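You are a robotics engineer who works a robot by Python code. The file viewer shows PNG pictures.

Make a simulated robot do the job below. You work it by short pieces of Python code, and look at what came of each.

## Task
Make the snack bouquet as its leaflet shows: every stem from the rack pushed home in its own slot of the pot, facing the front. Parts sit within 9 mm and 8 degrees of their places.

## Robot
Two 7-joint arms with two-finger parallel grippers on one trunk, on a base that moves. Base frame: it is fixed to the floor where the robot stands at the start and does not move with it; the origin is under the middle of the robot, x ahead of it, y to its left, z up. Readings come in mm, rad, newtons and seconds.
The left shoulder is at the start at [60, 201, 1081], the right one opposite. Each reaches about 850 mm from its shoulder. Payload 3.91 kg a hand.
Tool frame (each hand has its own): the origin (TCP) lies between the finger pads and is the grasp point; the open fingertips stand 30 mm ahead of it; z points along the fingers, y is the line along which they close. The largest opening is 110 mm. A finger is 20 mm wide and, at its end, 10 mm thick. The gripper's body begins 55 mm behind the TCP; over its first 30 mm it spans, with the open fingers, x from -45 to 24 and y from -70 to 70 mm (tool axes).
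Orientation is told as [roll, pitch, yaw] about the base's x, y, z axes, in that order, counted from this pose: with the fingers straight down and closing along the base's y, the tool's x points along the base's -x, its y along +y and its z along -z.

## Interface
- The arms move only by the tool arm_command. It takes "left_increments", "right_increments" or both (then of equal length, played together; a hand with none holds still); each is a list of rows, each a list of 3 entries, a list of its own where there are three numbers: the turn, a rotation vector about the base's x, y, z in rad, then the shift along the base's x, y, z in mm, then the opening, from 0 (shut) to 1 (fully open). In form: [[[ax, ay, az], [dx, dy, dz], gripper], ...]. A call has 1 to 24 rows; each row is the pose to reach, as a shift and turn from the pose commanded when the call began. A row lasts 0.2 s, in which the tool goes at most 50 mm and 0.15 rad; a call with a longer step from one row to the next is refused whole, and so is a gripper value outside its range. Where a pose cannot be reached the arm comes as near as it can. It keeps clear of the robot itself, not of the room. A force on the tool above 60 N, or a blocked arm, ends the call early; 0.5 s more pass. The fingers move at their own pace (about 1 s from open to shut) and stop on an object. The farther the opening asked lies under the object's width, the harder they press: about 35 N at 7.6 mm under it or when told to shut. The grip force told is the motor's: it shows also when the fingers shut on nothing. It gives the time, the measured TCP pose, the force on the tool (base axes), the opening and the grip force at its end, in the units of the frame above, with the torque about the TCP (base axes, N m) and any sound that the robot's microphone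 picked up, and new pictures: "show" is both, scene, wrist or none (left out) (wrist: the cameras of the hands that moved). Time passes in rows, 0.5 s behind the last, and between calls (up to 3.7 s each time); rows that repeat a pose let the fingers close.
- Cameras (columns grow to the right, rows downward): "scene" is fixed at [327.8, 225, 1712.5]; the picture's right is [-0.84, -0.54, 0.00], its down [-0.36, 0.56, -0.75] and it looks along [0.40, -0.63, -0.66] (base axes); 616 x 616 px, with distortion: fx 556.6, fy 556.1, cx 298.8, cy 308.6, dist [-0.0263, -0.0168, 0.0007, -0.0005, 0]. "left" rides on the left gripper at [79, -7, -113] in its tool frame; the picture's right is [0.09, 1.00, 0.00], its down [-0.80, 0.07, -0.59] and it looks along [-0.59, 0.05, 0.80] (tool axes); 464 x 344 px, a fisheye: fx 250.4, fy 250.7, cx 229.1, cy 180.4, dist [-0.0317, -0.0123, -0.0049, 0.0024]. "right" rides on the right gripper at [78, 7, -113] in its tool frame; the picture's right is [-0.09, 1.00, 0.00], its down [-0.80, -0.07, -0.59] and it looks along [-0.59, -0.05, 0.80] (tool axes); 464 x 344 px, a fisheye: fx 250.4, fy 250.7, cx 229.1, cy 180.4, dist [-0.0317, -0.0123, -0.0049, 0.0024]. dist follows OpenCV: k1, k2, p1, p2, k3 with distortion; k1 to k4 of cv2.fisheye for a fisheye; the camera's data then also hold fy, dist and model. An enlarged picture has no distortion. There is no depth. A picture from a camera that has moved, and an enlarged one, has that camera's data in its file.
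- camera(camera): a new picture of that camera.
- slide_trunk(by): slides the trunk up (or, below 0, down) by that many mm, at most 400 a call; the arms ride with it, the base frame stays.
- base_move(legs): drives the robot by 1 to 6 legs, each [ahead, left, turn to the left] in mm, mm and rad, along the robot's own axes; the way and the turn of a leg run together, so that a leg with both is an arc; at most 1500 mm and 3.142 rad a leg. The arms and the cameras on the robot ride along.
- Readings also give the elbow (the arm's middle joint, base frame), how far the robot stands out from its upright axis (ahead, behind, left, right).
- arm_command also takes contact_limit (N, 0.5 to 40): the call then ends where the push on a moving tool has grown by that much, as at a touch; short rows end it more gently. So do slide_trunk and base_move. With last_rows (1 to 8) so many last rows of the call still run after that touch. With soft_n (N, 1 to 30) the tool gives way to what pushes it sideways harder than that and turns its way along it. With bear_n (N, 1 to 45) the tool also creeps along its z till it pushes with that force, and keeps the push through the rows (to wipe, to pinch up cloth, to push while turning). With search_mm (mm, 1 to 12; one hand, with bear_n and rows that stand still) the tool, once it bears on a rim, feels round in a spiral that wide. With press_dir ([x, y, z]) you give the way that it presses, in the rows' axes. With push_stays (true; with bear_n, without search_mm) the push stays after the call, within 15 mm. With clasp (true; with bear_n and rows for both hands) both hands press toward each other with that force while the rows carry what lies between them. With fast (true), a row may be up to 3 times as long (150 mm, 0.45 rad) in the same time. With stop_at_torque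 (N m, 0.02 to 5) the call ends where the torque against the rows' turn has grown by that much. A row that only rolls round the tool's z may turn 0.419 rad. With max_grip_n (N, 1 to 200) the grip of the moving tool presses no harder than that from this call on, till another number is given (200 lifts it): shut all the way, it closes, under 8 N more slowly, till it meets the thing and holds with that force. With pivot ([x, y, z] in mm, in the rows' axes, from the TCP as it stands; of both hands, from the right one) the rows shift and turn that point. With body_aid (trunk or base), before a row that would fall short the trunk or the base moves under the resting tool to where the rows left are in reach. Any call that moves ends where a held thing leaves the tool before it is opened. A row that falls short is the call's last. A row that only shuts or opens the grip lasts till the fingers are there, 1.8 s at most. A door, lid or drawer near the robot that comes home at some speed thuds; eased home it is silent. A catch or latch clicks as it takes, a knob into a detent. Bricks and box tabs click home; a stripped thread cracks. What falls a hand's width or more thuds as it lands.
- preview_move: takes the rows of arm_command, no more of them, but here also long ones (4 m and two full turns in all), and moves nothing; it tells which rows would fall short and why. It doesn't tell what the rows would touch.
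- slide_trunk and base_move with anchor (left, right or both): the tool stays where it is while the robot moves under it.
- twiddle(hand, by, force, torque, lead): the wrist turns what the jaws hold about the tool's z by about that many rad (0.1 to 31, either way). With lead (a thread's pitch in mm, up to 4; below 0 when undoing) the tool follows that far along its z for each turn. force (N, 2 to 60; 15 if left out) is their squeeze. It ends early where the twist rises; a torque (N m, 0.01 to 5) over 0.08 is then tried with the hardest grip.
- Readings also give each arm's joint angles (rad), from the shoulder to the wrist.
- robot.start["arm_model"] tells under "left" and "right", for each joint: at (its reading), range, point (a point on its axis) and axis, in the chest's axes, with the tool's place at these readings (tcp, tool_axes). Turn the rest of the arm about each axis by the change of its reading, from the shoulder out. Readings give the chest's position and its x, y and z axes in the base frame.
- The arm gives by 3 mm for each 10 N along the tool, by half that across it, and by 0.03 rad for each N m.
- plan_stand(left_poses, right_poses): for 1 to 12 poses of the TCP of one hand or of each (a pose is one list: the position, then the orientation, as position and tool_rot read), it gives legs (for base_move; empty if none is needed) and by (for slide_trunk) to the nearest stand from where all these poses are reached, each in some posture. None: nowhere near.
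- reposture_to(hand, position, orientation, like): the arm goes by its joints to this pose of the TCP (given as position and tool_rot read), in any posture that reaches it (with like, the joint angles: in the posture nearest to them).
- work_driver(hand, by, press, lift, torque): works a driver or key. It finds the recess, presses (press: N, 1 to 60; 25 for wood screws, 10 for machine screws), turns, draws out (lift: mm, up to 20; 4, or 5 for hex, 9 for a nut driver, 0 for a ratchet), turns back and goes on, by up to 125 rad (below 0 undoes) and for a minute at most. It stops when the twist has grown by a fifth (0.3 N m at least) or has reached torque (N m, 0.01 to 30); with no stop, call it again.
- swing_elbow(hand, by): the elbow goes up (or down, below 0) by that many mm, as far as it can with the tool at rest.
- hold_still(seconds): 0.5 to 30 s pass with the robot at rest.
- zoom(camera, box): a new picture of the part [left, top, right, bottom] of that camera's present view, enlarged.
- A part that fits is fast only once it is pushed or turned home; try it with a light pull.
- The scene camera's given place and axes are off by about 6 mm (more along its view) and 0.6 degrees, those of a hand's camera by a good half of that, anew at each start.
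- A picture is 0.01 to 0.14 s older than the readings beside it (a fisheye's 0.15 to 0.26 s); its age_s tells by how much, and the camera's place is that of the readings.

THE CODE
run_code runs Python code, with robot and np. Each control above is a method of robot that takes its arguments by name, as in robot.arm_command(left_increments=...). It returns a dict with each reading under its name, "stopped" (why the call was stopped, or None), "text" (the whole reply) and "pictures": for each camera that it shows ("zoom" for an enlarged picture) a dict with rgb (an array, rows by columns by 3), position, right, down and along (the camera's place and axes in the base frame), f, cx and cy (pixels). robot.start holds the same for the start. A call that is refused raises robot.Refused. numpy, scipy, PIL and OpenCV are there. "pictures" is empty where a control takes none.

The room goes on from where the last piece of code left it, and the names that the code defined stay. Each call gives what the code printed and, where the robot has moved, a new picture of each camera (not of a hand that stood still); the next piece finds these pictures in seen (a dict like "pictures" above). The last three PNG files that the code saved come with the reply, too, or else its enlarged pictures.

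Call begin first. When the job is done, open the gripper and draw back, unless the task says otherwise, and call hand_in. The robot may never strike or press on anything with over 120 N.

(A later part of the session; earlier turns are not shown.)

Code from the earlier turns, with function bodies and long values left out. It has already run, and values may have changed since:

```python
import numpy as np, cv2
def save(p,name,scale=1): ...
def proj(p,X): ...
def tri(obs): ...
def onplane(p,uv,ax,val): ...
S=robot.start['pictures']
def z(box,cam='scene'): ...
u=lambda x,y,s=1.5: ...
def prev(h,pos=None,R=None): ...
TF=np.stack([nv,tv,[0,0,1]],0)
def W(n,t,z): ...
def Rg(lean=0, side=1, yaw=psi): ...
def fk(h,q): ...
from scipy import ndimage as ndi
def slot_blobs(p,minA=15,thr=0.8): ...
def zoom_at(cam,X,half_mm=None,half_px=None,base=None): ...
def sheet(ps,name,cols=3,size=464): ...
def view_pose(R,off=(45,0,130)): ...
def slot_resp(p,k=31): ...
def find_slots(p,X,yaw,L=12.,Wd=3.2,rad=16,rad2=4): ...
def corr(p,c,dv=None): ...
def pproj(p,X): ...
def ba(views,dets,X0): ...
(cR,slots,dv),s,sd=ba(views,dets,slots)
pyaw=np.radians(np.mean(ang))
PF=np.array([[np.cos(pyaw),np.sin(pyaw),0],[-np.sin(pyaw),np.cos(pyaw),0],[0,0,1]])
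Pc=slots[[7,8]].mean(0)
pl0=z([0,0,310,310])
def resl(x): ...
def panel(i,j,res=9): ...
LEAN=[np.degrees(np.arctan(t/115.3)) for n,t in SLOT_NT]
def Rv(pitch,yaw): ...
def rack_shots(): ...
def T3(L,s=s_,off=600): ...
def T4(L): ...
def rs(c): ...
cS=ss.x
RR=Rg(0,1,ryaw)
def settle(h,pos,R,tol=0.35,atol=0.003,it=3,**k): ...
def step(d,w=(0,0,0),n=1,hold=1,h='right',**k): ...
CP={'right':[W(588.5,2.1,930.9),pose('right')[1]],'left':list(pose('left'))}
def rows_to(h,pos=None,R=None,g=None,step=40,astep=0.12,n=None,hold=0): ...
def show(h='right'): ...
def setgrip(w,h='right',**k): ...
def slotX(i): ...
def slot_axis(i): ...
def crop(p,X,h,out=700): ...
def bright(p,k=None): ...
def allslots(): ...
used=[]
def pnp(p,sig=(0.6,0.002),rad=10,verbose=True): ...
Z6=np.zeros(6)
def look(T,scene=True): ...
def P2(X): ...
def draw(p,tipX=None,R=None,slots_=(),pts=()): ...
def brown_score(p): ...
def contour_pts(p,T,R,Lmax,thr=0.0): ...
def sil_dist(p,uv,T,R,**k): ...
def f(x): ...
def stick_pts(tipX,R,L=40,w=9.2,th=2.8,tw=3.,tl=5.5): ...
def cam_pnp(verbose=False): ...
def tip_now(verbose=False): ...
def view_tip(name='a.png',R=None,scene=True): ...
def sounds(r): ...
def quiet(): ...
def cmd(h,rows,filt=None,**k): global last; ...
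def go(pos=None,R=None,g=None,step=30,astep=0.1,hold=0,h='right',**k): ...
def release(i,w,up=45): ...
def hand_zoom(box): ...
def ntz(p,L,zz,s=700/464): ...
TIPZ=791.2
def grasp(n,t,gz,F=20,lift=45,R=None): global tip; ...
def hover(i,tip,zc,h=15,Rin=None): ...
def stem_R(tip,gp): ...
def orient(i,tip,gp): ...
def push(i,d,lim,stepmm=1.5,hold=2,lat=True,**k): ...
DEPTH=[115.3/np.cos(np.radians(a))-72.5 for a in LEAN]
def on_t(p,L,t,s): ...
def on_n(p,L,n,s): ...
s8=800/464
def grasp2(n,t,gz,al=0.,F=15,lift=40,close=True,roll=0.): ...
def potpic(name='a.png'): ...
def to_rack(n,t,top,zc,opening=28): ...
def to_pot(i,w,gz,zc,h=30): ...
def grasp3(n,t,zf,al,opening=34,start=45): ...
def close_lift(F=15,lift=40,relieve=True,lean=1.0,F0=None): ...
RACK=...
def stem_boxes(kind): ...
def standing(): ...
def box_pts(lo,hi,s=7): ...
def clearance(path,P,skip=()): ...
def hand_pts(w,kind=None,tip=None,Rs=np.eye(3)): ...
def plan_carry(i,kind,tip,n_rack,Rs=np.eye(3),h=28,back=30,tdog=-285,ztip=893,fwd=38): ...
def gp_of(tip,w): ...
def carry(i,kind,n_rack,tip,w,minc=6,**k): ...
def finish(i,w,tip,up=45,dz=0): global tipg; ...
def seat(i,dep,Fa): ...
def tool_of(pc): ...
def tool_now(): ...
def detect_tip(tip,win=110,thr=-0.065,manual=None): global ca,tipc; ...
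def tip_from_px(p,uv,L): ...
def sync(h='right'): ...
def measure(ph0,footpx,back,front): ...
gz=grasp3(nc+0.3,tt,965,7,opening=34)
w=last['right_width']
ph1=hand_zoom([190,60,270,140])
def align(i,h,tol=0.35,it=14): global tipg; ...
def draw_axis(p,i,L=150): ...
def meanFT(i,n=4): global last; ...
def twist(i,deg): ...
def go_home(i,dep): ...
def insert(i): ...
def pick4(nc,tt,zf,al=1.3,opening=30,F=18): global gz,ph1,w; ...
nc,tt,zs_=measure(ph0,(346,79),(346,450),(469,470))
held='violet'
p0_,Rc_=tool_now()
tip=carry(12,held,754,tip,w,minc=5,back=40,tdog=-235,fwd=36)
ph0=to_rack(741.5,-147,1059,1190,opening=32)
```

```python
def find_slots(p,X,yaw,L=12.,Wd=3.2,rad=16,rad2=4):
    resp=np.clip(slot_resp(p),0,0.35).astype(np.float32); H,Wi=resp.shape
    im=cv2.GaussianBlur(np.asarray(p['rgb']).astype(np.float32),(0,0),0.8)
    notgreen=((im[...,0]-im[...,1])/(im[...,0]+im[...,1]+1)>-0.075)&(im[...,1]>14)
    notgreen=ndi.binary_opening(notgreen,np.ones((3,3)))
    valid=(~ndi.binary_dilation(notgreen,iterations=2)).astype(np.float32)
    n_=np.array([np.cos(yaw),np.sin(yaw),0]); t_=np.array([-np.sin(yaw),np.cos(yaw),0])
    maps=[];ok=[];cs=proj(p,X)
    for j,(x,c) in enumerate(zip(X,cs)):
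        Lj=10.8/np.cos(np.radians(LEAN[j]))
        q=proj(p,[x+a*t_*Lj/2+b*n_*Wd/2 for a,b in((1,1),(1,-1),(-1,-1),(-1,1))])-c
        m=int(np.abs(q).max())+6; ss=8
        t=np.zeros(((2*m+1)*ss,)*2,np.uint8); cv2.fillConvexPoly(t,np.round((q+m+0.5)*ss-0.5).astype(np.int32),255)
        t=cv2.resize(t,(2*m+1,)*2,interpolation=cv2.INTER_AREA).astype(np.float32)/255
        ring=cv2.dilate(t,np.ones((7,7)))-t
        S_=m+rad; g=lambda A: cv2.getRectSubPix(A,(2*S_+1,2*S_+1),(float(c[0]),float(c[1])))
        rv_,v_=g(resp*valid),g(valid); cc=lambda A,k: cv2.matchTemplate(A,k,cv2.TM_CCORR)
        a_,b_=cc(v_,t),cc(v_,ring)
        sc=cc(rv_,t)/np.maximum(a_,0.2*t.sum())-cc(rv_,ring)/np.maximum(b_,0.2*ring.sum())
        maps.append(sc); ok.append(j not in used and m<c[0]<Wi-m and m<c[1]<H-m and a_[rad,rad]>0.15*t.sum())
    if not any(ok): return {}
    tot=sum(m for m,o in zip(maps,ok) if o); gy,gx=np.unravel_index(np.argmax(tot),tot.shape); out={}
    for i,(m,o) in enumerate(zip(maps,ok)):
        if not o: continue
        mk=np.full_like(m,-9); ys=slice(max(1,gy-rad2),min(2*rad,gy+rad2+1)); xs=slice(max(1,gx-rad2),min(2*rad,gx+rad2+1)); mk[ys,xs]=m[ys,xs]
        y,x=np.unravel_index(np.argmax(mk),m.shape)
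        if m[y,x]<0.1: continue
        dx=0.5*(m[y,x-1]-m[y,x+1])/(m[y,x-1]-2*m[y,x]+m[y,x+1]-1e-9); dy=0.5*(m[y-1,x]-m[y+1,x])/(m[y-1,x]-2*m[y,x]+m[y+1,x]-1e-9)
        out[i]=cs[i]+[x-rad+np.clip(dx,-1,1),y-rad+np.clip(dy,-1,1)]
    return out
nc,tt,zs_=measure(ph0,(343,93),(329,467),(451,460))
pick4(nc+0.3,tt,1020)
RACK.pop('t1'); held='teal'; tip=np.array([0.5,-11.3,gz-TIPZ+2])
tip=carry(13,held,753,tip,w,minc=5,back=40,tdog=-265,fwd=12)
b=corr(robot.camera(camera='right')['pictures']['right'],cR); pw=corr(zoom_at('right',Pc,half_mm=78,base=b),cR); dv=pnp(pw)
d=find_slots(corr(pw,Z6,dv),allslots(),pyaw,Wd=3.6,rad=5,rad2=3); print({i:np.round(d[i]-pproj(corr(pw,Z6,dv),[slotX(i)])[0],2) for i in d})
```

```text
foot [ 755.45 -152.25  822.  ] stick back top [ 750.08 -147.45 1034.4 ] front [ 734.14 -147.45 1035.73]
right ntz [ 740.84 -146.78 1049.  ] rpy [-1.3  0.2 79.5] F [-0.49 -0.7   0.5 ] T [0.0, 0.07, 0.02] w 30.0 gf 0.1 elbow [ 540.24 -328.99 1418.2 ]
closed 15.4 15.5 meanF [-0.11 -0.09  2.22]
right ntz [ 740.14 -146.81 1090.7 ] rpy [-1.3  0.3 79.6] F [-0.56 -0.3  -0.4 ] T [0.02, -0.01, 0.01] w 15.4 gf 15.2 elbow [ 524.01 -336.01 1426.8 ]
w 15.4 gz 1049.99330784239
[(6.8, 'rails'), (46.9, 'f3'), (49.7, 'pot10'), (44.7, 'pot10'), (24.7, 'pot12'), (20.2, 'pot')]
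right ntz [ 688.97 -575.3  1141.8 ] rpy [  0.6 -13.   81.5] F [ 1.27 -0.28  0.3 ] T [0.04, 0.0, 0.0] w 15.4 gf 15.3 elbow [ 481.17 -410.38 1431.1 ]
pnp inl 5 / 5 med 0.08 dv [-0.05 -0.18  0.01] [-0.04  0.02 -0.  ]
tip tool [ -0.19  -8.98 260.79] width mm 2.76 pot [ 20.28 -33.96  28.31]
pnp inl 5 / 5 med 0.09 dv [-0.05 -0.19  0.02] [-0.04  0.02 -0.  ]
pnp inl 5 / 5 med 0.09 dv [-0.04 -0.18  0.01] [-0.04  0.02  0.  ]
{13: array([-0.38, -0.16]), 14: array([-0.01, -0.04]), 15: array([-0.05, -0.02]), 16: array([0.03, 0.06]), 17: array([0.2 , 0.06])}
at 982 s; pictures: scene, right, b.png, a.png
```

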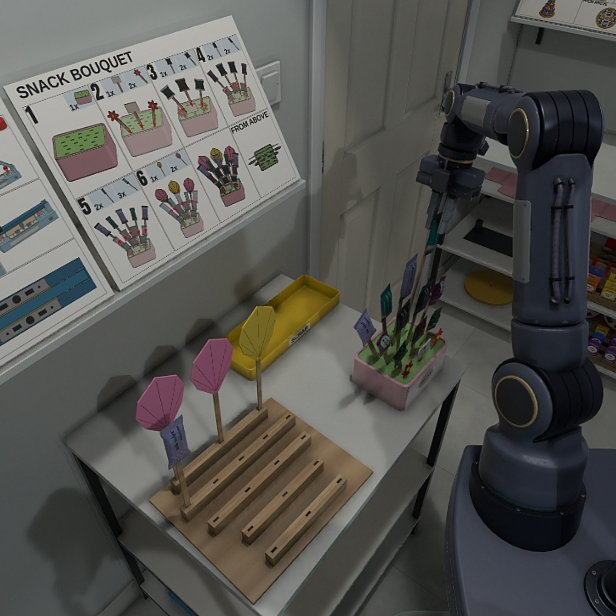

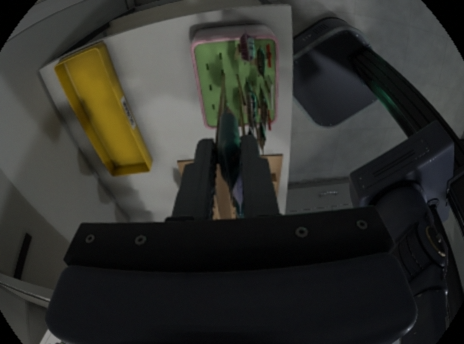

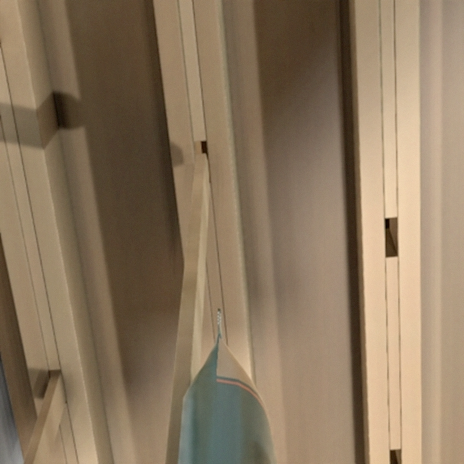

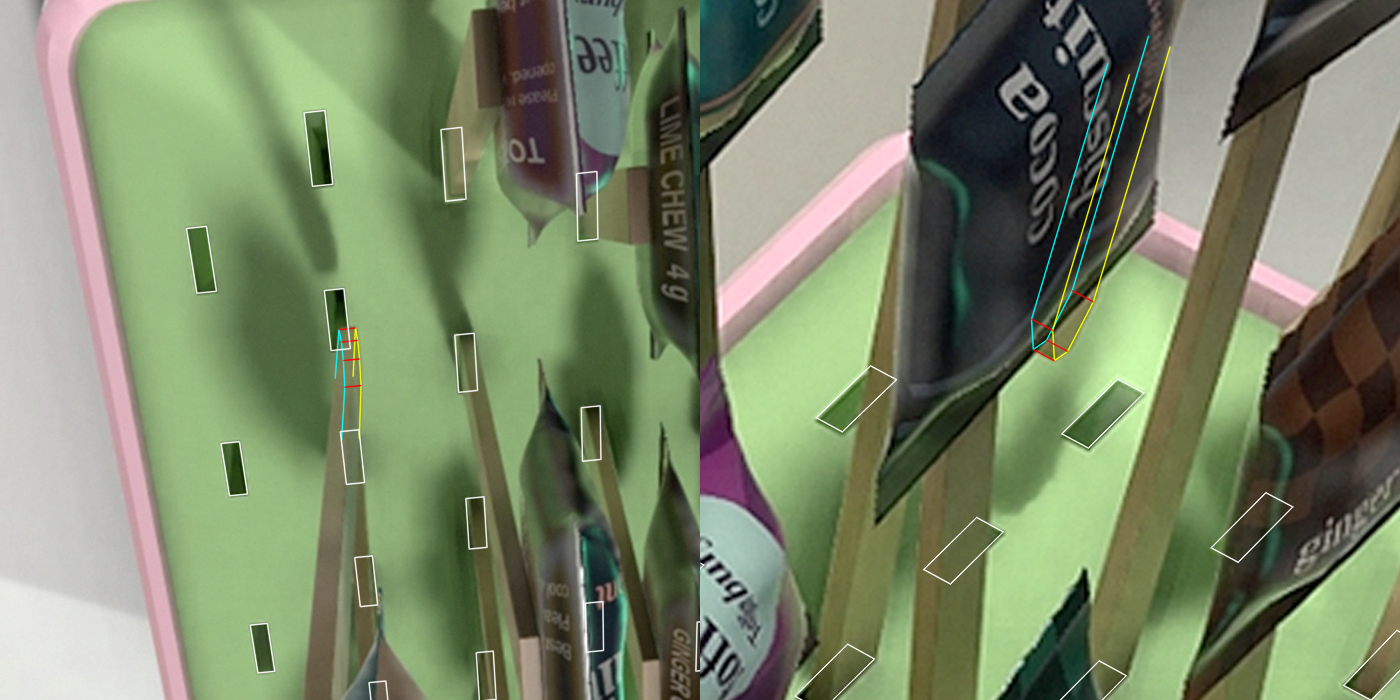

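```python
finish(13,w,tip,up=55); potpic()
ph0=to_rack(742.5,45.5,1072,1190,opening=32); sheet([bright(ph0)],'b.png',cols=1,size=800)
wide=corr(robot.camera(camera='right')['pictures']['right'],cR)
```

```text
pnp inl 5 / 5 med 0.1 dv [-0.04 -0.18  0.01] [-0.04  0.02 -0.  ]
tip tool [ -0.19  -8.91 260.79] width mm 2.92 pot [ 20.21 -33.95  28.31]
stem tilt in hand [0.1 0.  0. ]
pnp inl 4 / 5 med 0.18 dv [-0.64 -0.38  0.5 ] [ 0.01  0.06 -0.01]
tip tool [ -0.37  -8.64 260.79] width mm 2.54 pot [ 22.34 -29.91  10.62]
align [[0.7, 0.9, -6.0], [-0.1, 0.4, -0.4]]
push 12 depth 6.3 off [0.74 0.36 0.08] Flat [-0.21 -0.16 -0.04] Fax -0.0 w 15.3
push 12 depth 18.7 off [-0.38 -0.76 -0.17] Flat [-0.    0.07  0.02] Fax -0.4 w 15.4
push 12 depth 30.8 off [-0.23  0.1   0.02] Flat [-0.35 -0.43 -0.1 ] Fax -0.4 w 15.4
push 12 depth 43.5 off [-0.41  0.15  0.04] Flat [0.17 0.31 0.07] Fax -0.2 w 15.3
push 1.6 depth 45.0 off [-0.57  0.33  0.08] Flat [-0.23  0.49  0.11] Fax -0.2 w 15.3
push 1.6 depth 45.9 off [0.15 0.16 0.04] Flat [0.16 0.17 0.04] Fax 1.1 w 15.3
push 1.6 depth 45.9 off [0.38 0.22 0.05] Flat [-0.54  0.23  0.05] Fax 3.8 w 15.3
push 1.6 depth 45.9 off [0.52 0.06 0.01] Flat [-0.05 -0.11 -0.03] Fax 6.2 w 15.3
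seated 45.9 expected 45.9 F 6.2
right ntz [ 692.   -569.49 1118.9 ] rpy [  0.3 -12.9  81.6] F [-0.04  0.81 -0.8 ] T [0.0, -0.01, 0.03] w 23.3 gf 0.1 elbow [ 484.2  -410.86 1429.3 ]
right ntz [ 742.39   44.29 1113.6 ] rpy [ 0.2  0.1 79.7] F [-0.16 -0.23 -0.1 ] T [0.02, 0.01, 0.0] w 32.4 gf 0.1 elbow [ 584.99 -218.84 1371.  ]
at 1019 s; pictures: scene, right, a.png, b.png
```

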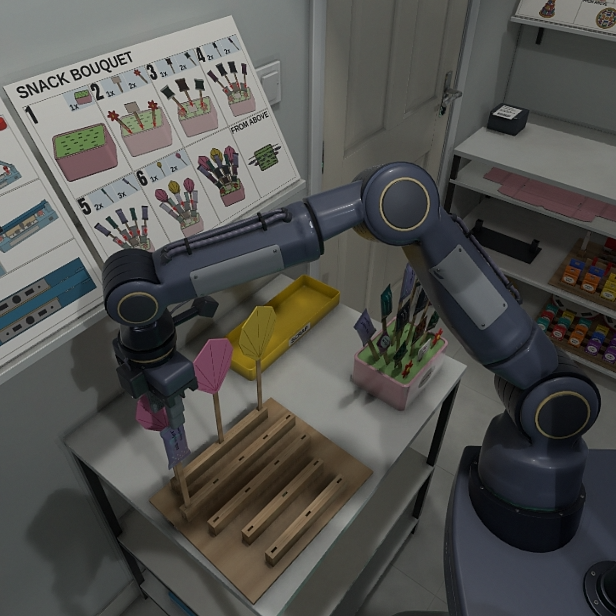

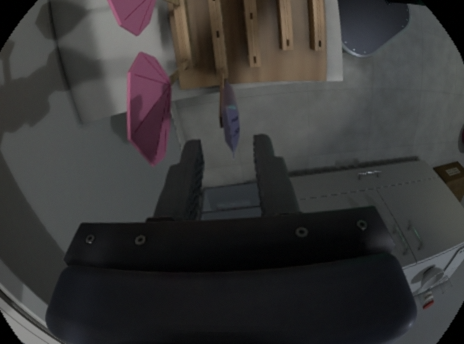

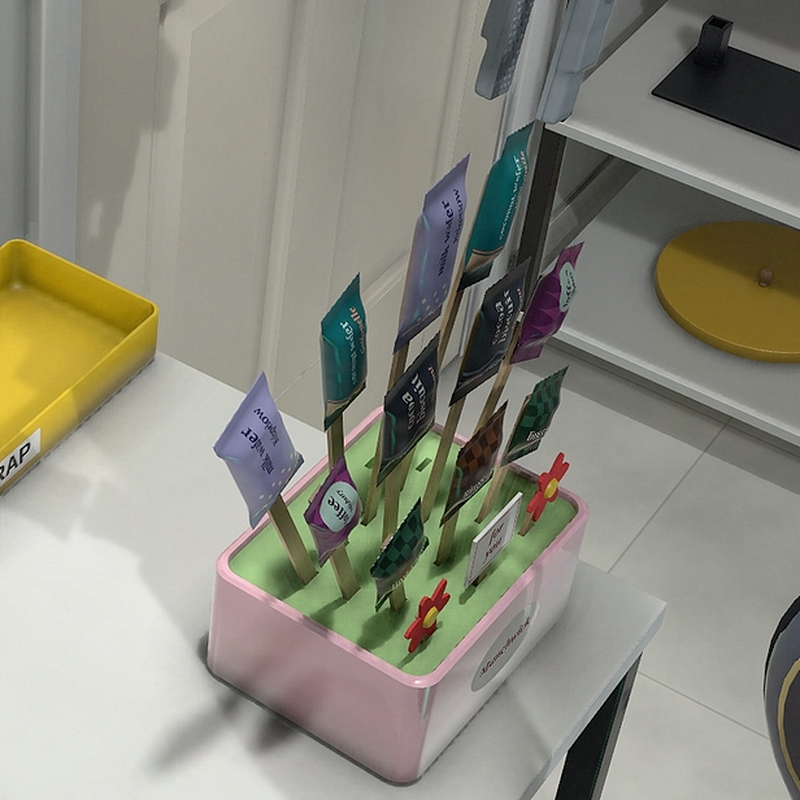

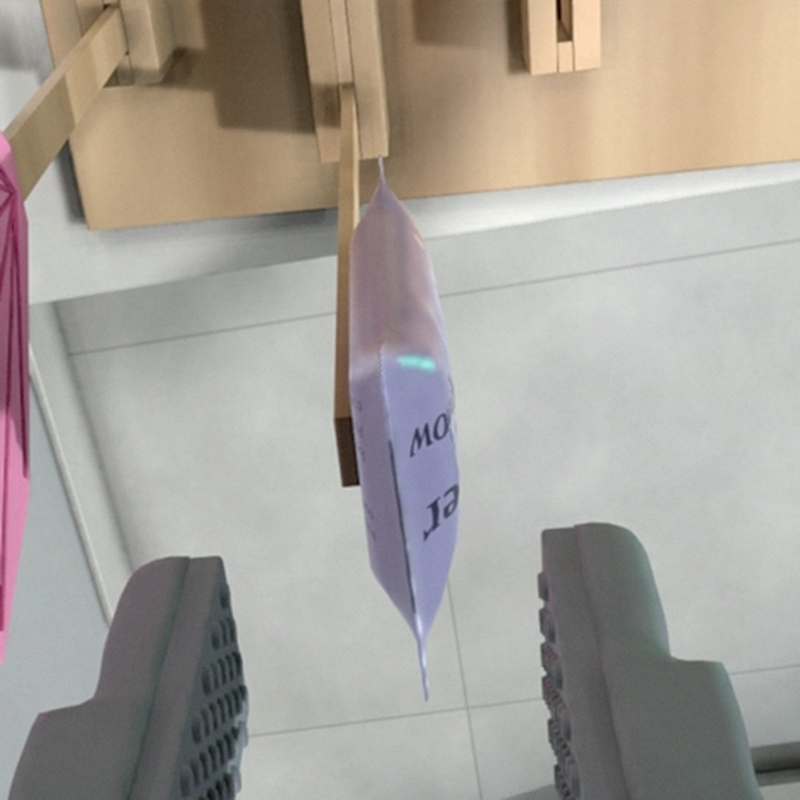

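```python
nc,tt,zs_=measure(ph0,(346,84),(338,452),(459,470))
pick4(nc+0.4,tt,1026)
RACK.pop('v1'); held='violet'; tip=np.array([0.5,-10.3,gz-TIPZ+2.5])
tip=carry(14,held,754,tip,w,minc=5,back=40,tdog=-265,fwd=14)
```

```text
foot [754.85  38.8  822.  ] stick back top [ 749.14   43.6  1043.83] front [ 733.21   43.6  1053.19]
right ntz [ 740.12   44.5  1056.3 ] rpy [-1.1  0.1 79.7] F [ 0.22  1.05 -0.8 ] T [-0.02, 0.0, 0.03] w 30.5 gf 0.2 elbow [ 589.43 -218.67 1357.9 ]
closed 15.6 16.2 meanF [0.26 0.21 0.1 ]
right ntz [ 739.46   44.79 1098.4 ] rpy [-1.5 -0.1 79.7] F [-0.66  0.29 -0.8 ] T [-0.01, 0.0, 0.01] w 15.5 gf 16.6 elbow [ 583.38 -222.38 1370.1 ]
w 15.5 gz 1055.99330784239
[(7.2, 'rails'), (48.4, 'f1'), (44.8, 'pot10'), (40.9, 'pot10'), (19.2, 'pot'), (17.0, 'pot')]
right ntz [ 690.35 -668.38 1125.6 ] rpy [  0.7 -26.   81. ] F [-0.82  0.06 -0.4 ] T [0.0, 0.02, 0.0] w 15.5 gf 15.9 elbow [ 531.38 -490.68 1350.  ]
pnp inl 4 / 4 med 0.24 dv [-0.17  0.17  0.15] [0.1  0.24 0.03]
tip tool [  0.08 -10.61 267.29] width mm 3.37 pot [ 22.   -66.71  24.51]
pnp inl 4 / 4 med 0.24 dv [-0.17  0.16  0.16] [0.1  0.25 0.03]
at 1055 s; pictures: scene, right, b.png, a.png
```

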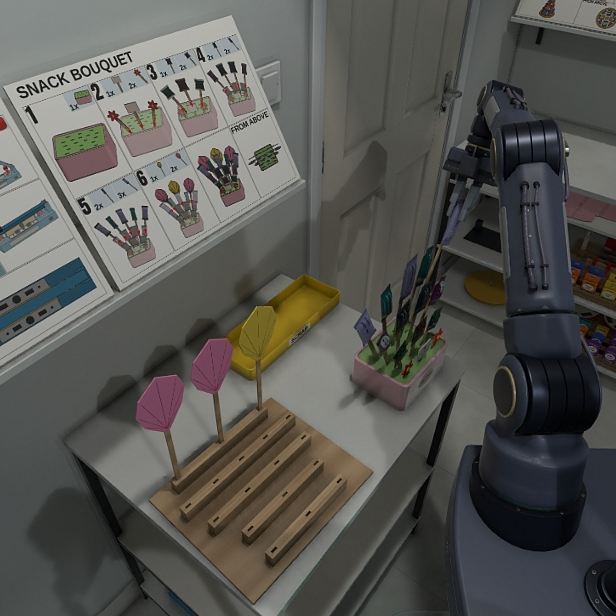

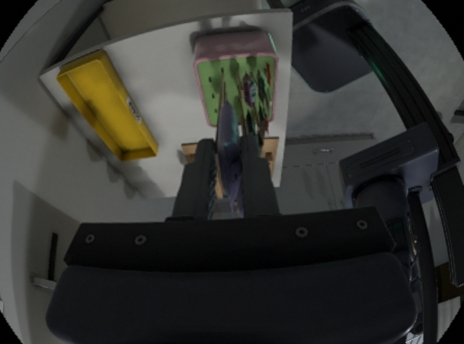

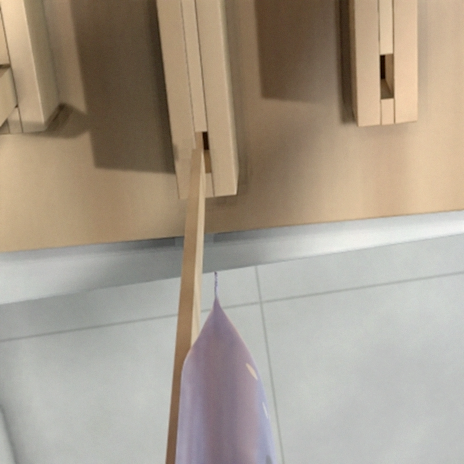

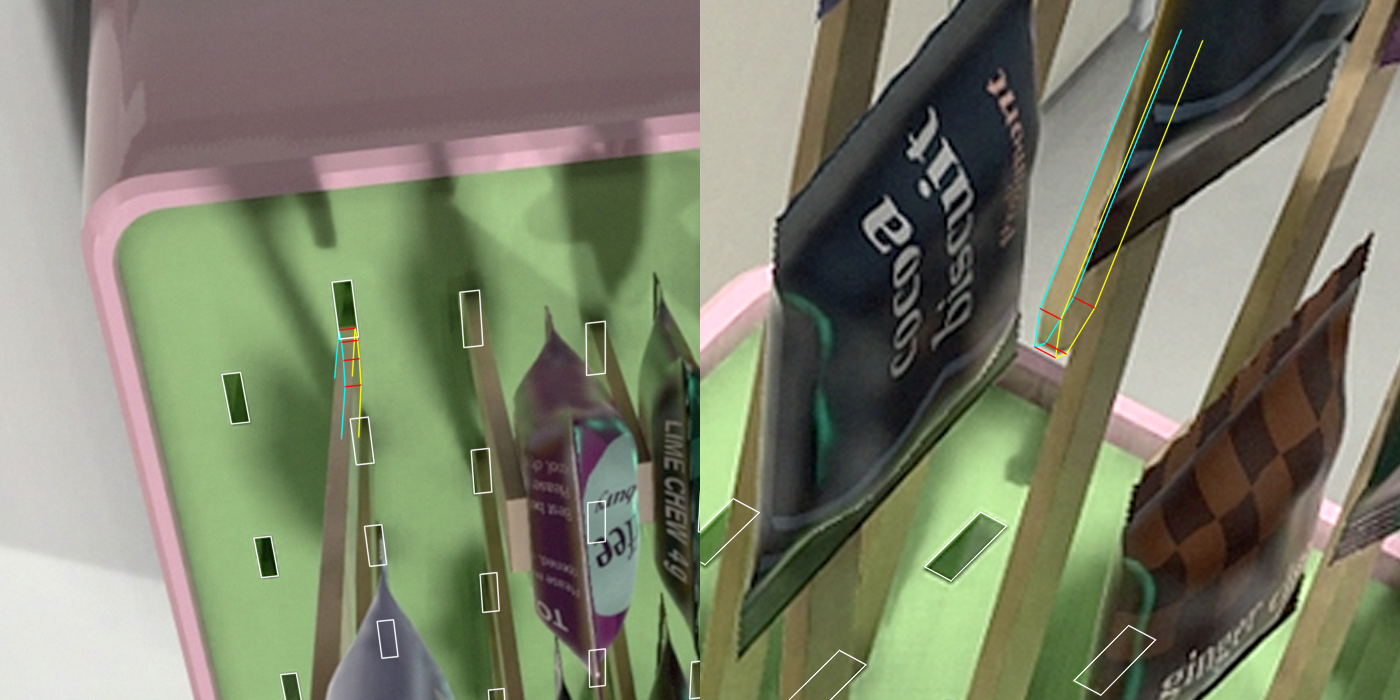

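```python
finish(14,w,tip,up=60); potpic()
p,R=CP['right']; go(p-R[:,2]*40); p=CP['right'][0]; go([p[0],p[1],1200]); go(W(720,-420,1230),Rg(0,1,np.radians(-5)),g=20/110,hold=3); show()
pl2=hand_zoom([0,130,160,344]); save({'rgb':bright(pl2)},'b.png',1.5); wide=corr(robot.camera(camera='right')['pictures']['right'],cR)
```

```text
pnp inl 4 / 4 med 0.25 dv [-0.17  0.15  0.16] [0.1  0.25 0.02]
tip tool [  0.26 -10.57 267.29] width mm 3.33 pot [ 21.94 -66.89  24.44]
stem tilt in hand [0.47 0.   0.  ]
pnp inl 4 / 4 med 0.16 dv [-0.02 -0.24  0.09] [ 0.04 -0.01  0.15]
tip tool [  0.32 -10.7  267.29] width mm 3.26 pot [ 25.09 -58.9   10.36]
align [[-2.0, -2.4, -5.4], [0.2, -1.3, -1.5]]
push 12 depth 6.1 off [0.49 0.56 0.27] Flat [-0.34 -0.2  -0.1 ] Fax 0.3 w 15.5
push 12 depth 18.1 off [-0.07  0.25  0.12] Flat [ 0.35 -0.04 -0.02] Fax 0.1 w 15.5
push 12 depth 30.7 off [-0.1   0.21  0.1 ] Flat [ 0.22 -0.4  -0.19] Fax -0.3 w 15.5
push 12 depth 40.8 off [ 0.44 -2.32 -1.13] Flat [-0.2  -0.07 -0.04] Fax -0.2 w 15.5
push 12 depth 54.2 off [ 0.48 -0.63 -0.31] Flat [-0.26 -0.53 -0.26] Fax 0.4 w 15.1
push 1.6 depth 54.1 off [ 0.46 -0.54 -0.26] Flat [-0.12  0.    0.  ] Fax -0.0 w 15.1
push 1.6 depth 55.4 off [ 0.11 -0.44 -0.22] Flat [0.47 0.44 0.22] Fax 1.6 w 15.1
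push 1.6 depth 55.8 off [ 0.15 -0.23 -0.11] Flat [0.27 0.18 0.09] Fax 6.3 w 15.1
seated 55.8 expected 55.8 F 6.3
right ntz [ 690.42 -657.8  1101.  ] rpy [  0.3 -25.9  81.4] F [-0.13  0.18 -0.5 ] T [0.0, -0.03, -0.02] w 23.3 gf 0.0 elbow [ 528.77 -487.99 1354.8 ]
OFF by [  0.5    2.97 -14.  ]
OFF by [ -1.73   0.85 -15.4 ]
right ntz [ 718.15 -419.47 1214.6 ] rpy [-0.2  0.1 85.1] F [-0.61 -0.01 -0.6 ] T [0.01, -0.01, 0.0] w 20.2 gf 0.1 elbow [ 409.19 -381.64 1457.6 ]
at 1087 s; pictures: scene, right, a.png, b.png
```

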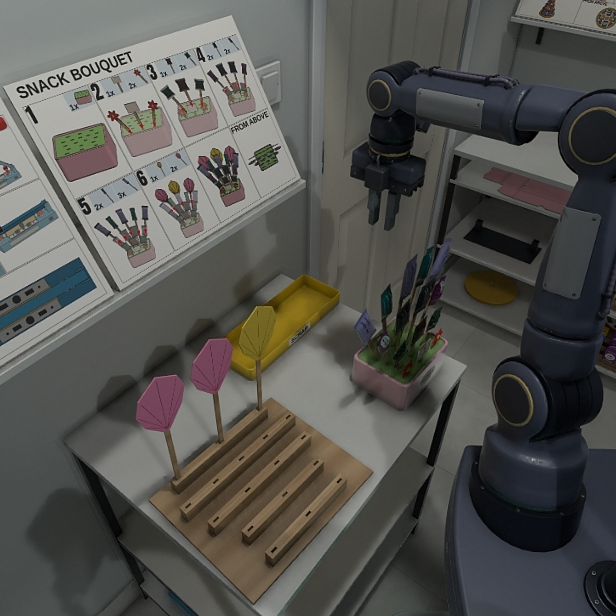

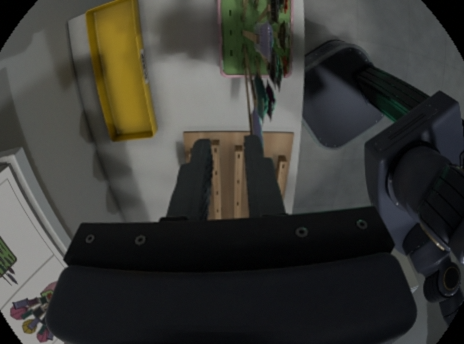

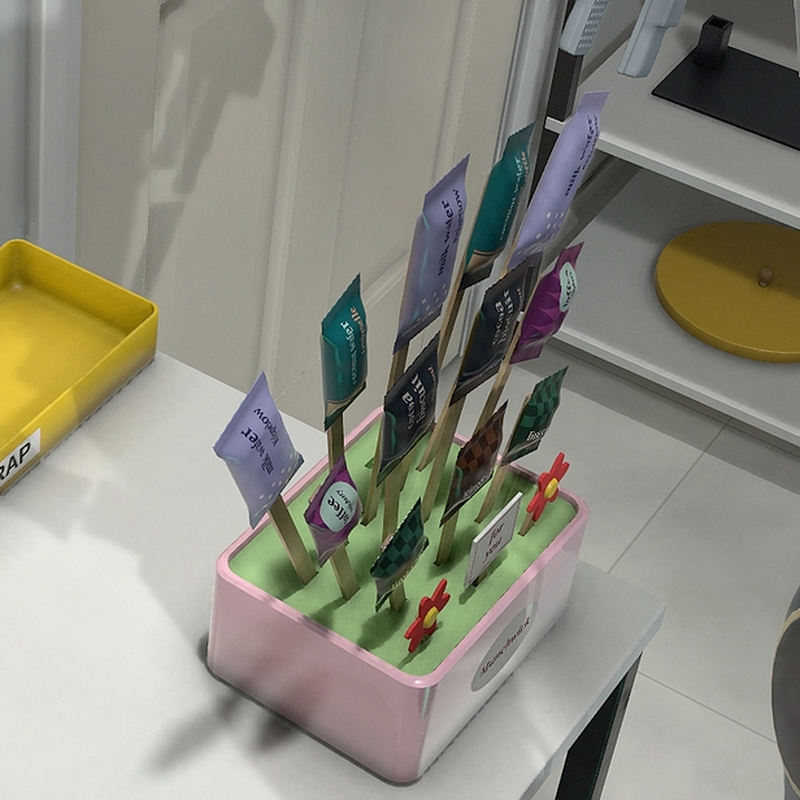

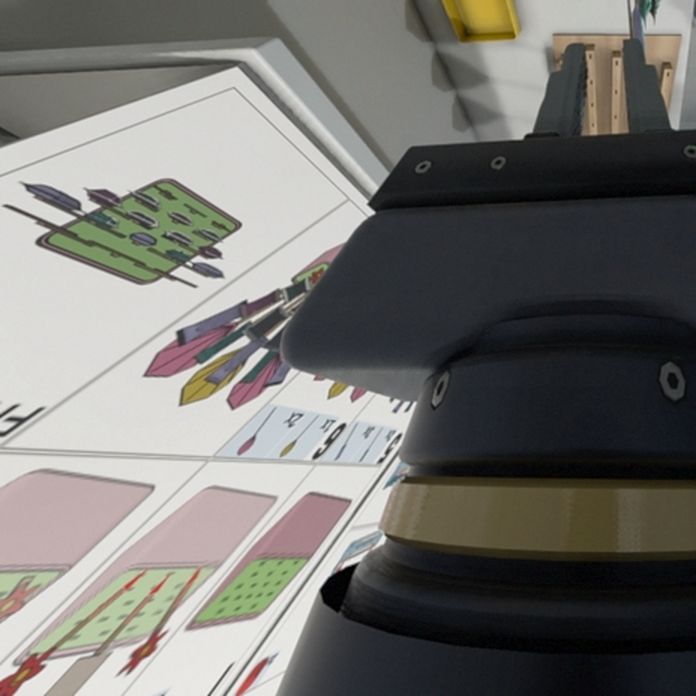

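```python
sync()
plc=corr(pl0,cS)
X,e=tri([(pl2,u(234,88)),(plc,u(883,530))]); print('grid corner',TF@X,e)
X2,e=tri([(pl2,u(278,39)),(plc,u(908,546))]); print('ledge corner',TF@X2,e)
print('ledge left',onplane(corr(S['scene'],cS),[(0,378),(100,315)],2,X2[2])@TF.T)
for t in (22,-84,-190):
    print(t,prev('right',W(803,t,1195),RR))
for i in (15,16,17):
    R=Rg(LEAN[i],1,pyaw); print(i,prev('right',slotX(i)+slot_axis(i)*(30+300)+PF[0]*30,R))
```

```text
grid corner [ 912.65 -413.71 1215.62] [1.5, 1.5]
ledge corner [ 902.86 -430.44 1196.16] [6.3, 6.3]
ledge left [[ 868.32  192.12 1196.16]
 [ 875.01   41.2  1196.16]]
22 every row is in reach
-84 every row is in reach
-190 every row is in reach
15 every row is in reach
16 every row is in reach
17 every row is in reach
at 1087 s; pictures: scene
```

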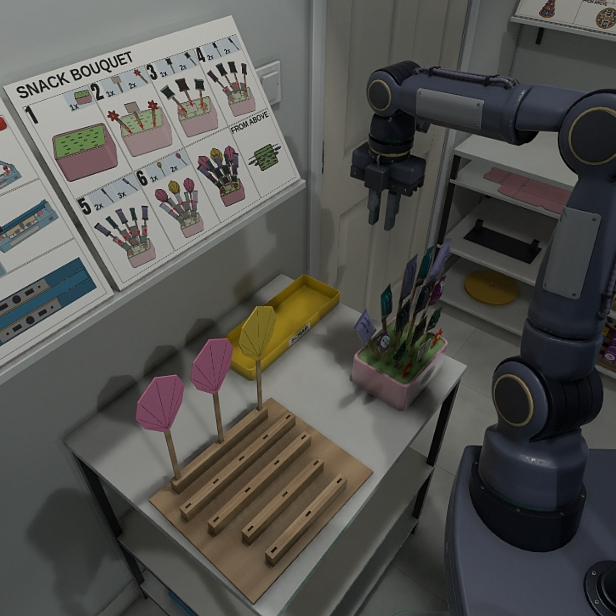

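```python
pa=hand_zoom([0,125,70,195]); pb=corr(z([255,145,335,225]),cS); pc_=corr(z([0,270,110,380]),cS)
sheet([bright(pa),bright(pb),bright(pc_)],'b.png',cols=3,size=616)
```

```text
at 1087 s; pictures: b.png
```

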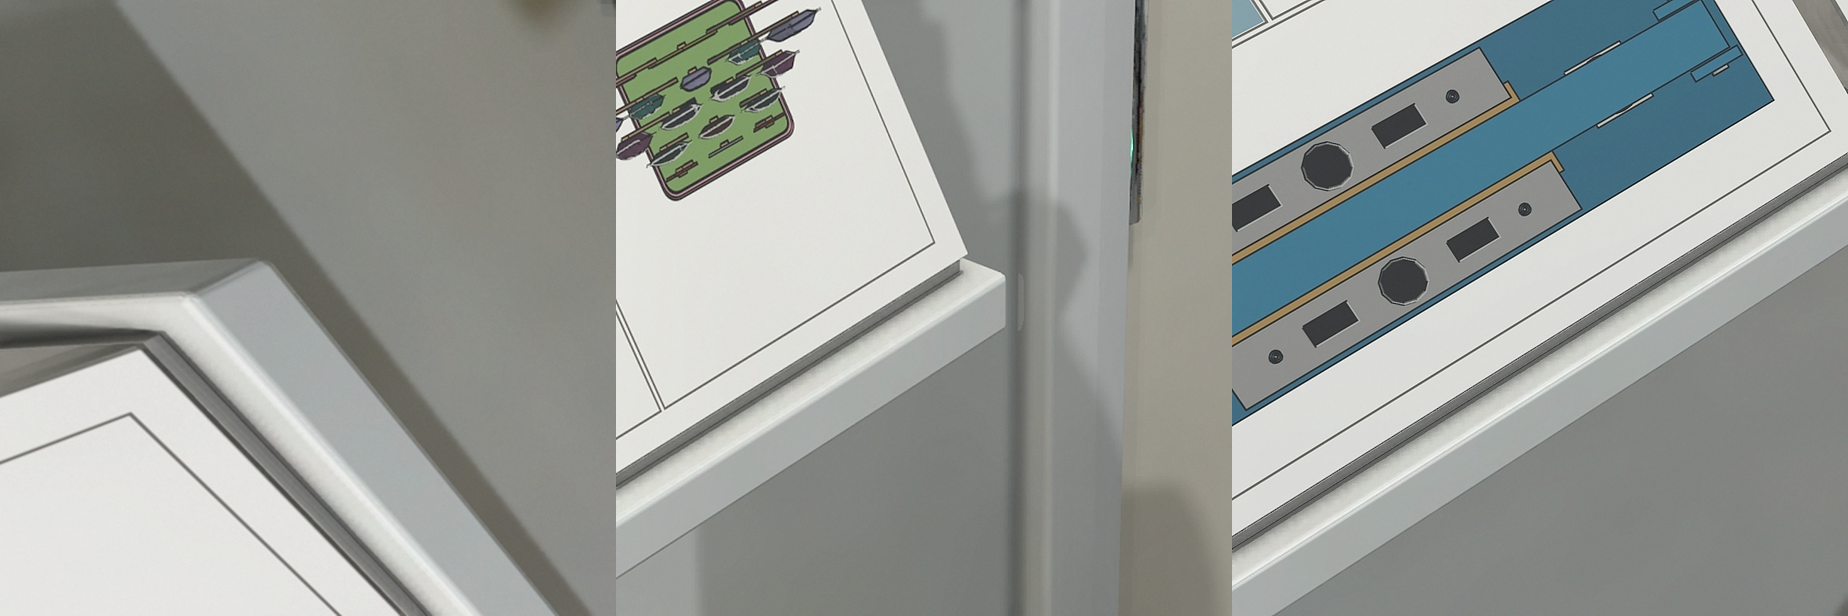

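```python
sa=616/464
Xt,e=tri([(pa,u(190,295,sa)),(pb,(1004-616,277))]); print('top',TF@Xt,e)
Xb,e=tri([(pa,u(268,260,sa)),(pb,(1005-616,326))]); print('bottom',TF@Xb,e)
Xl,e=tri([(pa,u(141,344,sa)),(pb,(967-616,257))]); print('leaflet corner',TF@Xl,e)
print('top edge left',onplane(pc_,[(0,586),(616,190)],2,Xt[2])@TF.T,'bottom edge',onplane(pc_,[(40,616),(616,232)],2,Xb[2])@TF.T)
```

```text
top [ 904.1  -429.14 1200.9 ] [0.3, 0.3]
bottom [ 903.52 -429.15 1187.4 ] [0.4, 0.4]
leaflet corner [ 910.94 -422.92 1206.69] [0.0, 0.0]
top edge left [[ 867.6   190.68 1200.9 ]
 [ 879.65   20.23 1200.9 ]] bottom edge [[ 867.06  186.51 1187.4 ]
 [ 880.84   22.99 1187.4 ]]
at 1087 s; pictures: none, as the robot has not moved
```

```python
def to_fan(t,n=802.5):
    p,R=CP['right']
    if p[2]<1180: go(p-R[:,2]*min(35,(1180-p[2])/0.9)); p=CP['right'][0]
    go(W(735,(TF@p)[1]*0.8+0.2*t,1185),RR,step=20); go(W(760,t,1185),RR,g=20/110,hold=3); go(W(n,t,1148),RR,step=5,hold=3,contact_limit=3); show()
    return hand_zoom([160,40,300,180])
ph0=to_fan(-83.5); sheet([bright(ph0)],'b.png',cols=1,size=800)
```

```text
right ntz [ 802.78  -83.97 1147.  ] rpy [-0.1 -0.2 79.2] F [-0.27  0.36  0.  ] T [0.01, 0.01, -0.01] w 20.2 gf 0.1 elbow [ 599.9  -325.88 1367.2 ]
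at 1094 s; pictures: scene, right, b.png
```

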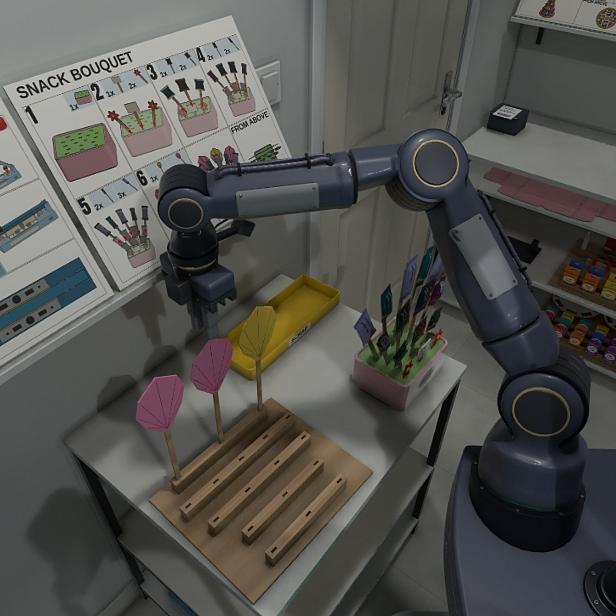

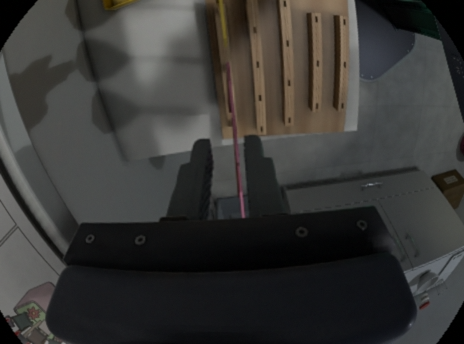

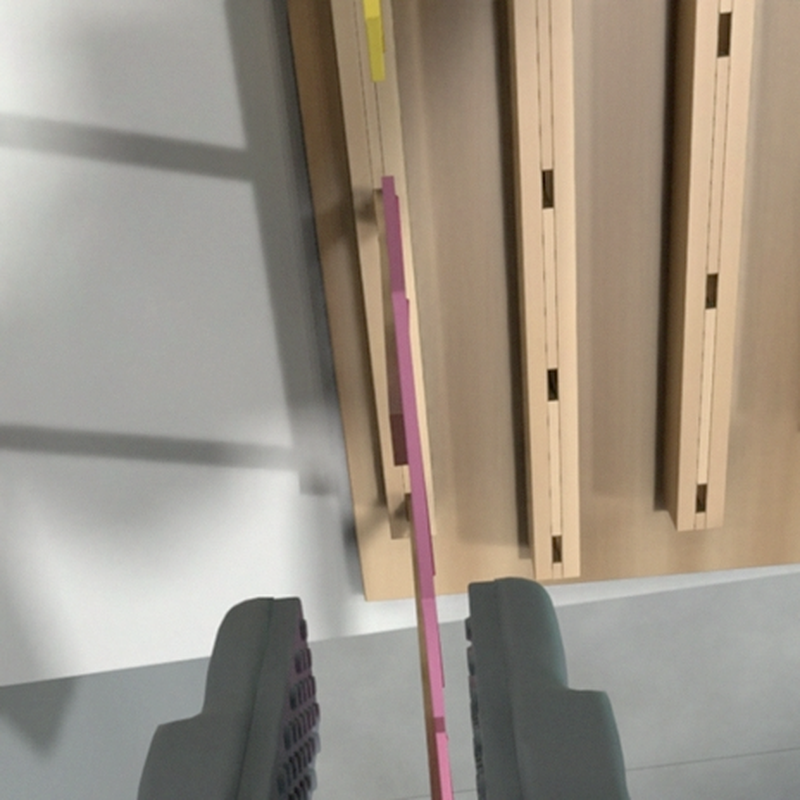

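```python
foot=ntz(ph0,[(380,188)],822,s8)[0]; tt=foot[1]+4.8; print(foot)
print('stick top',on_t(ph0,[(391,440),(406,440)],tt,s8)); print('plate',on_t(ph0,[(422,598),(437,598)],tt,s8), ntz(ph0,[(422,598),(437,598)],1104,s8))
```

```text
[811.24 -88.54 822.  ]
stick top [[ 805.29  -83.74 1043.82]
 [ 802.51  -83.74 1044.6 ]]
plate [[ 800.07  -83.74 1108.13]
 [ 797.95  -83.74 1108.55]] [[ 800.23  -81.65 1104.  ]
 [ 798.06  -81.43 1104.  ]]
at 1094 s; pictures: none, as the robot has not moved
```

```python
def pick5(nc,tt):
    global w,ph1,gz
    gz=grasp3(nc,tt,1064,1.7,opening=16,start=52)
    wr=close_lift(F=18,lift=42,lean=1.7); r=robot.hold_still(seconds=2); print('w',r['right_width'],r['right_finger_force']); w=7.4
    ph1=hand_zoom([190,40,270,120]); sheet([bright(ph1)],'b.png',cols=1,size=464)
pick5(800.3,-83.7)
RACK.pop('f2'); held='fan'; tip=np.array([0.5,-5.2,gz-TIPZ+2.5])
p0_,Rc_=tool_now(); print('expected px',pproj(ph1,[p0_+Rc_@(tip+[2.3,0,0])]))
i=15; a=slot_axis(i); R=Rg(LEAN[i],1,pyaw); print('final hand clearance',clearance([(slotX(i)+a*h-R@tip,R) for h in (28,-DEPTH[i])],hand_pts(15.4)))
```

```text
right ntz [ 799.55  -83.53 1093.6 ] rpy [-1.7 -0.1 79.6] F [0.34 0.36 0.2 ] T [0.01, 0.01, -0.02] w 16.1 gf 0.1 elbow [ 607.65 -326.04 1362.4 ]
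closed 1.3 16.3 meanF [-0.61 -0.02  0.16]
right ntz [ 797.44  -83.09 1137.6 ] rpy [-1.6  0.1 79.6] F [-0.78  0.37  0.4 ] T [-0.01, 0.02, 0.01] w 1.3 gf 15.9 elbow [ 595.59 -329.08 1373.2 ]
w 1.3 15.7
expected px [[215.91 186.93]]
final hand clearance [(10.5, 'pot10')]
at 1109 s; pictures: scene, right, b.png
```

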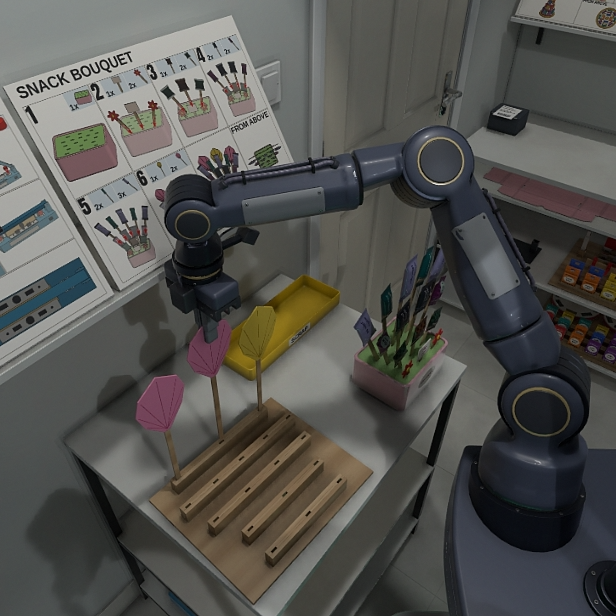

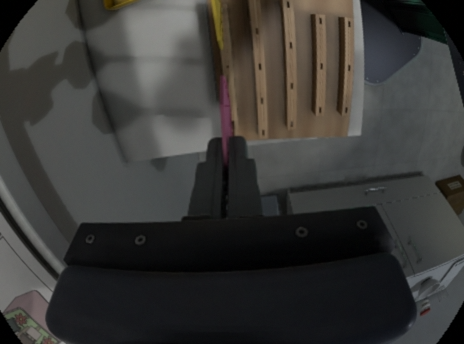

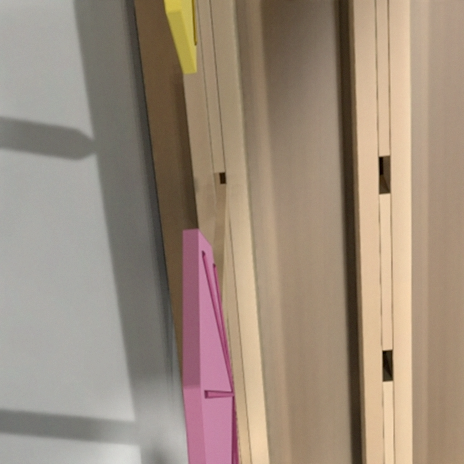

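```python
tip=tip_from_px(ph1,(222,184),tip[2]); print(tip)
tip=carry(15,held,810,tip,w,minc=5,back=28,tdog=-265,fwd=42)
```

```text
[  1.19  -3.14 305.29]
[(7.4, 'rails'), (37.2, 'f3'), (29.6, 'f3'), (35.1, 'f3'), (23.4, 'pot'), (18.9, 'pot')]
right ntz [ 710.75 -332.02 1176.  ] rpy [-0.2 19.4 81.4] F [-0.34 -0.97  0.1 ] T [0.04, -0.01, 0.01] w 1.3 gf 15.8 elbow [ 434.03 -391.78 1448.7 ]
pnp inl 2 / 3 med 0.17 dv [-0.21  0.25  0.12] [0.05 0.13 0.02]
tip tool [ -0.17  -3.04 305.29] width mm 3.08 pot [46.41 49.17 26.86]
pnp inl 2 / 3 med 0.16 dv [-0.22  0.24  0.11] [0.05 0.13 0.02]
at 1120 s; pictures: scene, right, a.png
```

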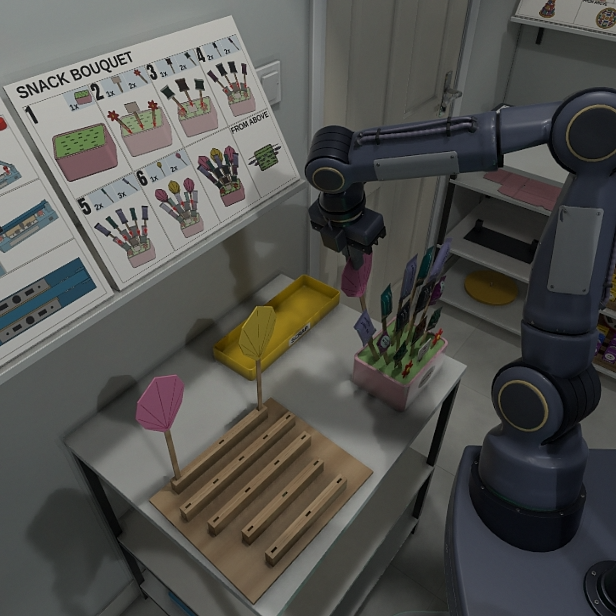

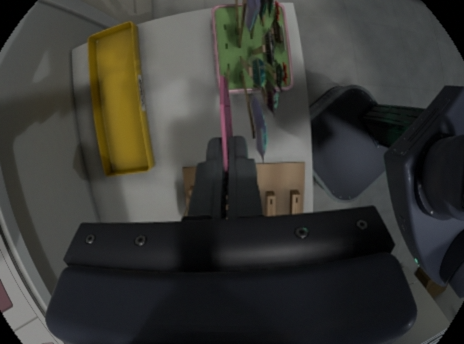

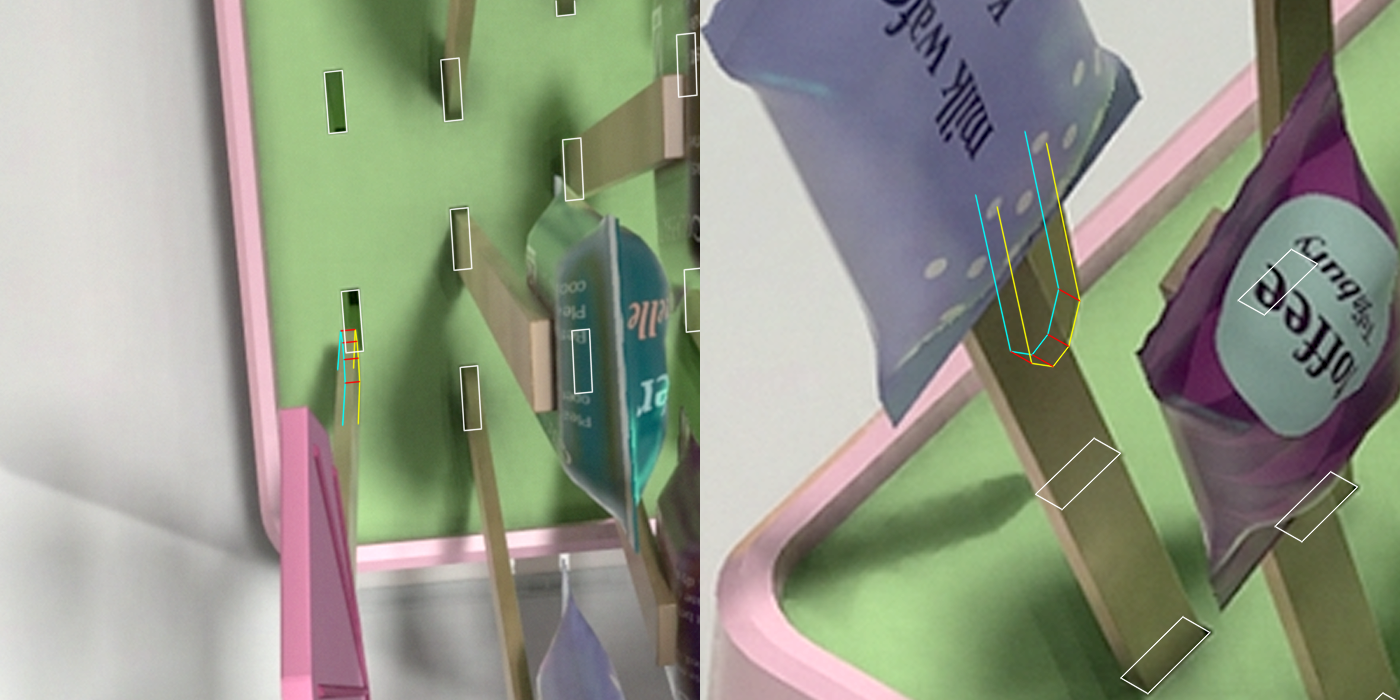

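```python
finish(15,w,tip,up=55); potpic()
ph0=to_fan(-189.5,801); sheet([bright(ph0)],'b.png',cols=1,size=800)
```

```text
pnp inl 2 / 3 med 0.17 dv [-0.21  0.24  0.11] [0.05 0.13 0.02]
tip tool [ -0.12  -3.02 305.29] width mm 3.12 pot [46.39 49.12 26.88]
stem tilt in hand [-0.3  0.   0. ]
pnp inl 2 / 3 med 0.2 dv [-0.22 -0.08  0.27] [-0.18  0.14 -0.02]
tip tool [ -0.41  -3.06 305.29] width mm 3.03 pot [45.39 42.57  9.3 ]
align [[0.9, 0.5, -4.7], [-0.1, 1.0, -0.5]]
push 12 depth 5.6 off [-0.2  -1.02  0.35] Flat [-0.33  0.19 -0.07] Fax 0.4 w 1.3
push 12 depth 17.2 off [-0.35  0.22 -0.08] Flat [-0.13  0.15 -0.05] Fax -0.2 w 1.3
push 12 depth 30.1 off [ 0.73 -0.07  0.02] Flat [-0.04 -0.05  0.02] Fax 0.1 w 1.3
push 12 depth 41.8 off [ 0.05  1.1  -0.38] Flat [-0.12  0.29 -0.1 ] Fax -0.1 w 1.3
push 5.6 depth 47.3 off [-0.53 -0.59  0.2 ] Flat [ 0.15  0.25 -0.09] Fax -0.2 w 1.3
push 1.6 depth 48.6 off [-0.23 -0.67  0.23] Flat [-0.26  0.27 -0.09] Fax 0.4 w 1.3
push 1.6 depth 49.4 off [-0.04 -0.61  0.21] Flat [-0.11 -0.02  0.01] Fax -0.0 w 1.3
push 1.6 depth 50.5 off [-0.16 -0.59  0.21] Flat [ 0.17 -0.13  0.05] Fax 1.3 w 1.3
push 1.6 depth 50.5 off [-0.03 -0.58  0.2 ] Flat [-0.29 -0.11  0.04] Fax 6.3 w 1.3
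seated 50.5 expected 49.5 F 6.3
right ntz [ 709.82 -342.85 1150.  ] rpy [-0.2 18.7 81.4] F [-0.39 -0.68 -0.1 ] T [-0.04, 0.02, 0.0] w 15.7 gf 0.1 elbow [ 434.45 -393.03 1447.4 ]
right ntz [ 800.37 -189.5  1148.3 ] rpy [-0.1 -0.1 79.6] F [ 0.28  0.15 -0.1 ] T [-0.01, -0.01, -0.01] w 20.3 gf 0.1 elbow [ 554.35 -375.04 1400.3 ]
at 1154 s; pictures: scene, right, a.png, b.png
```

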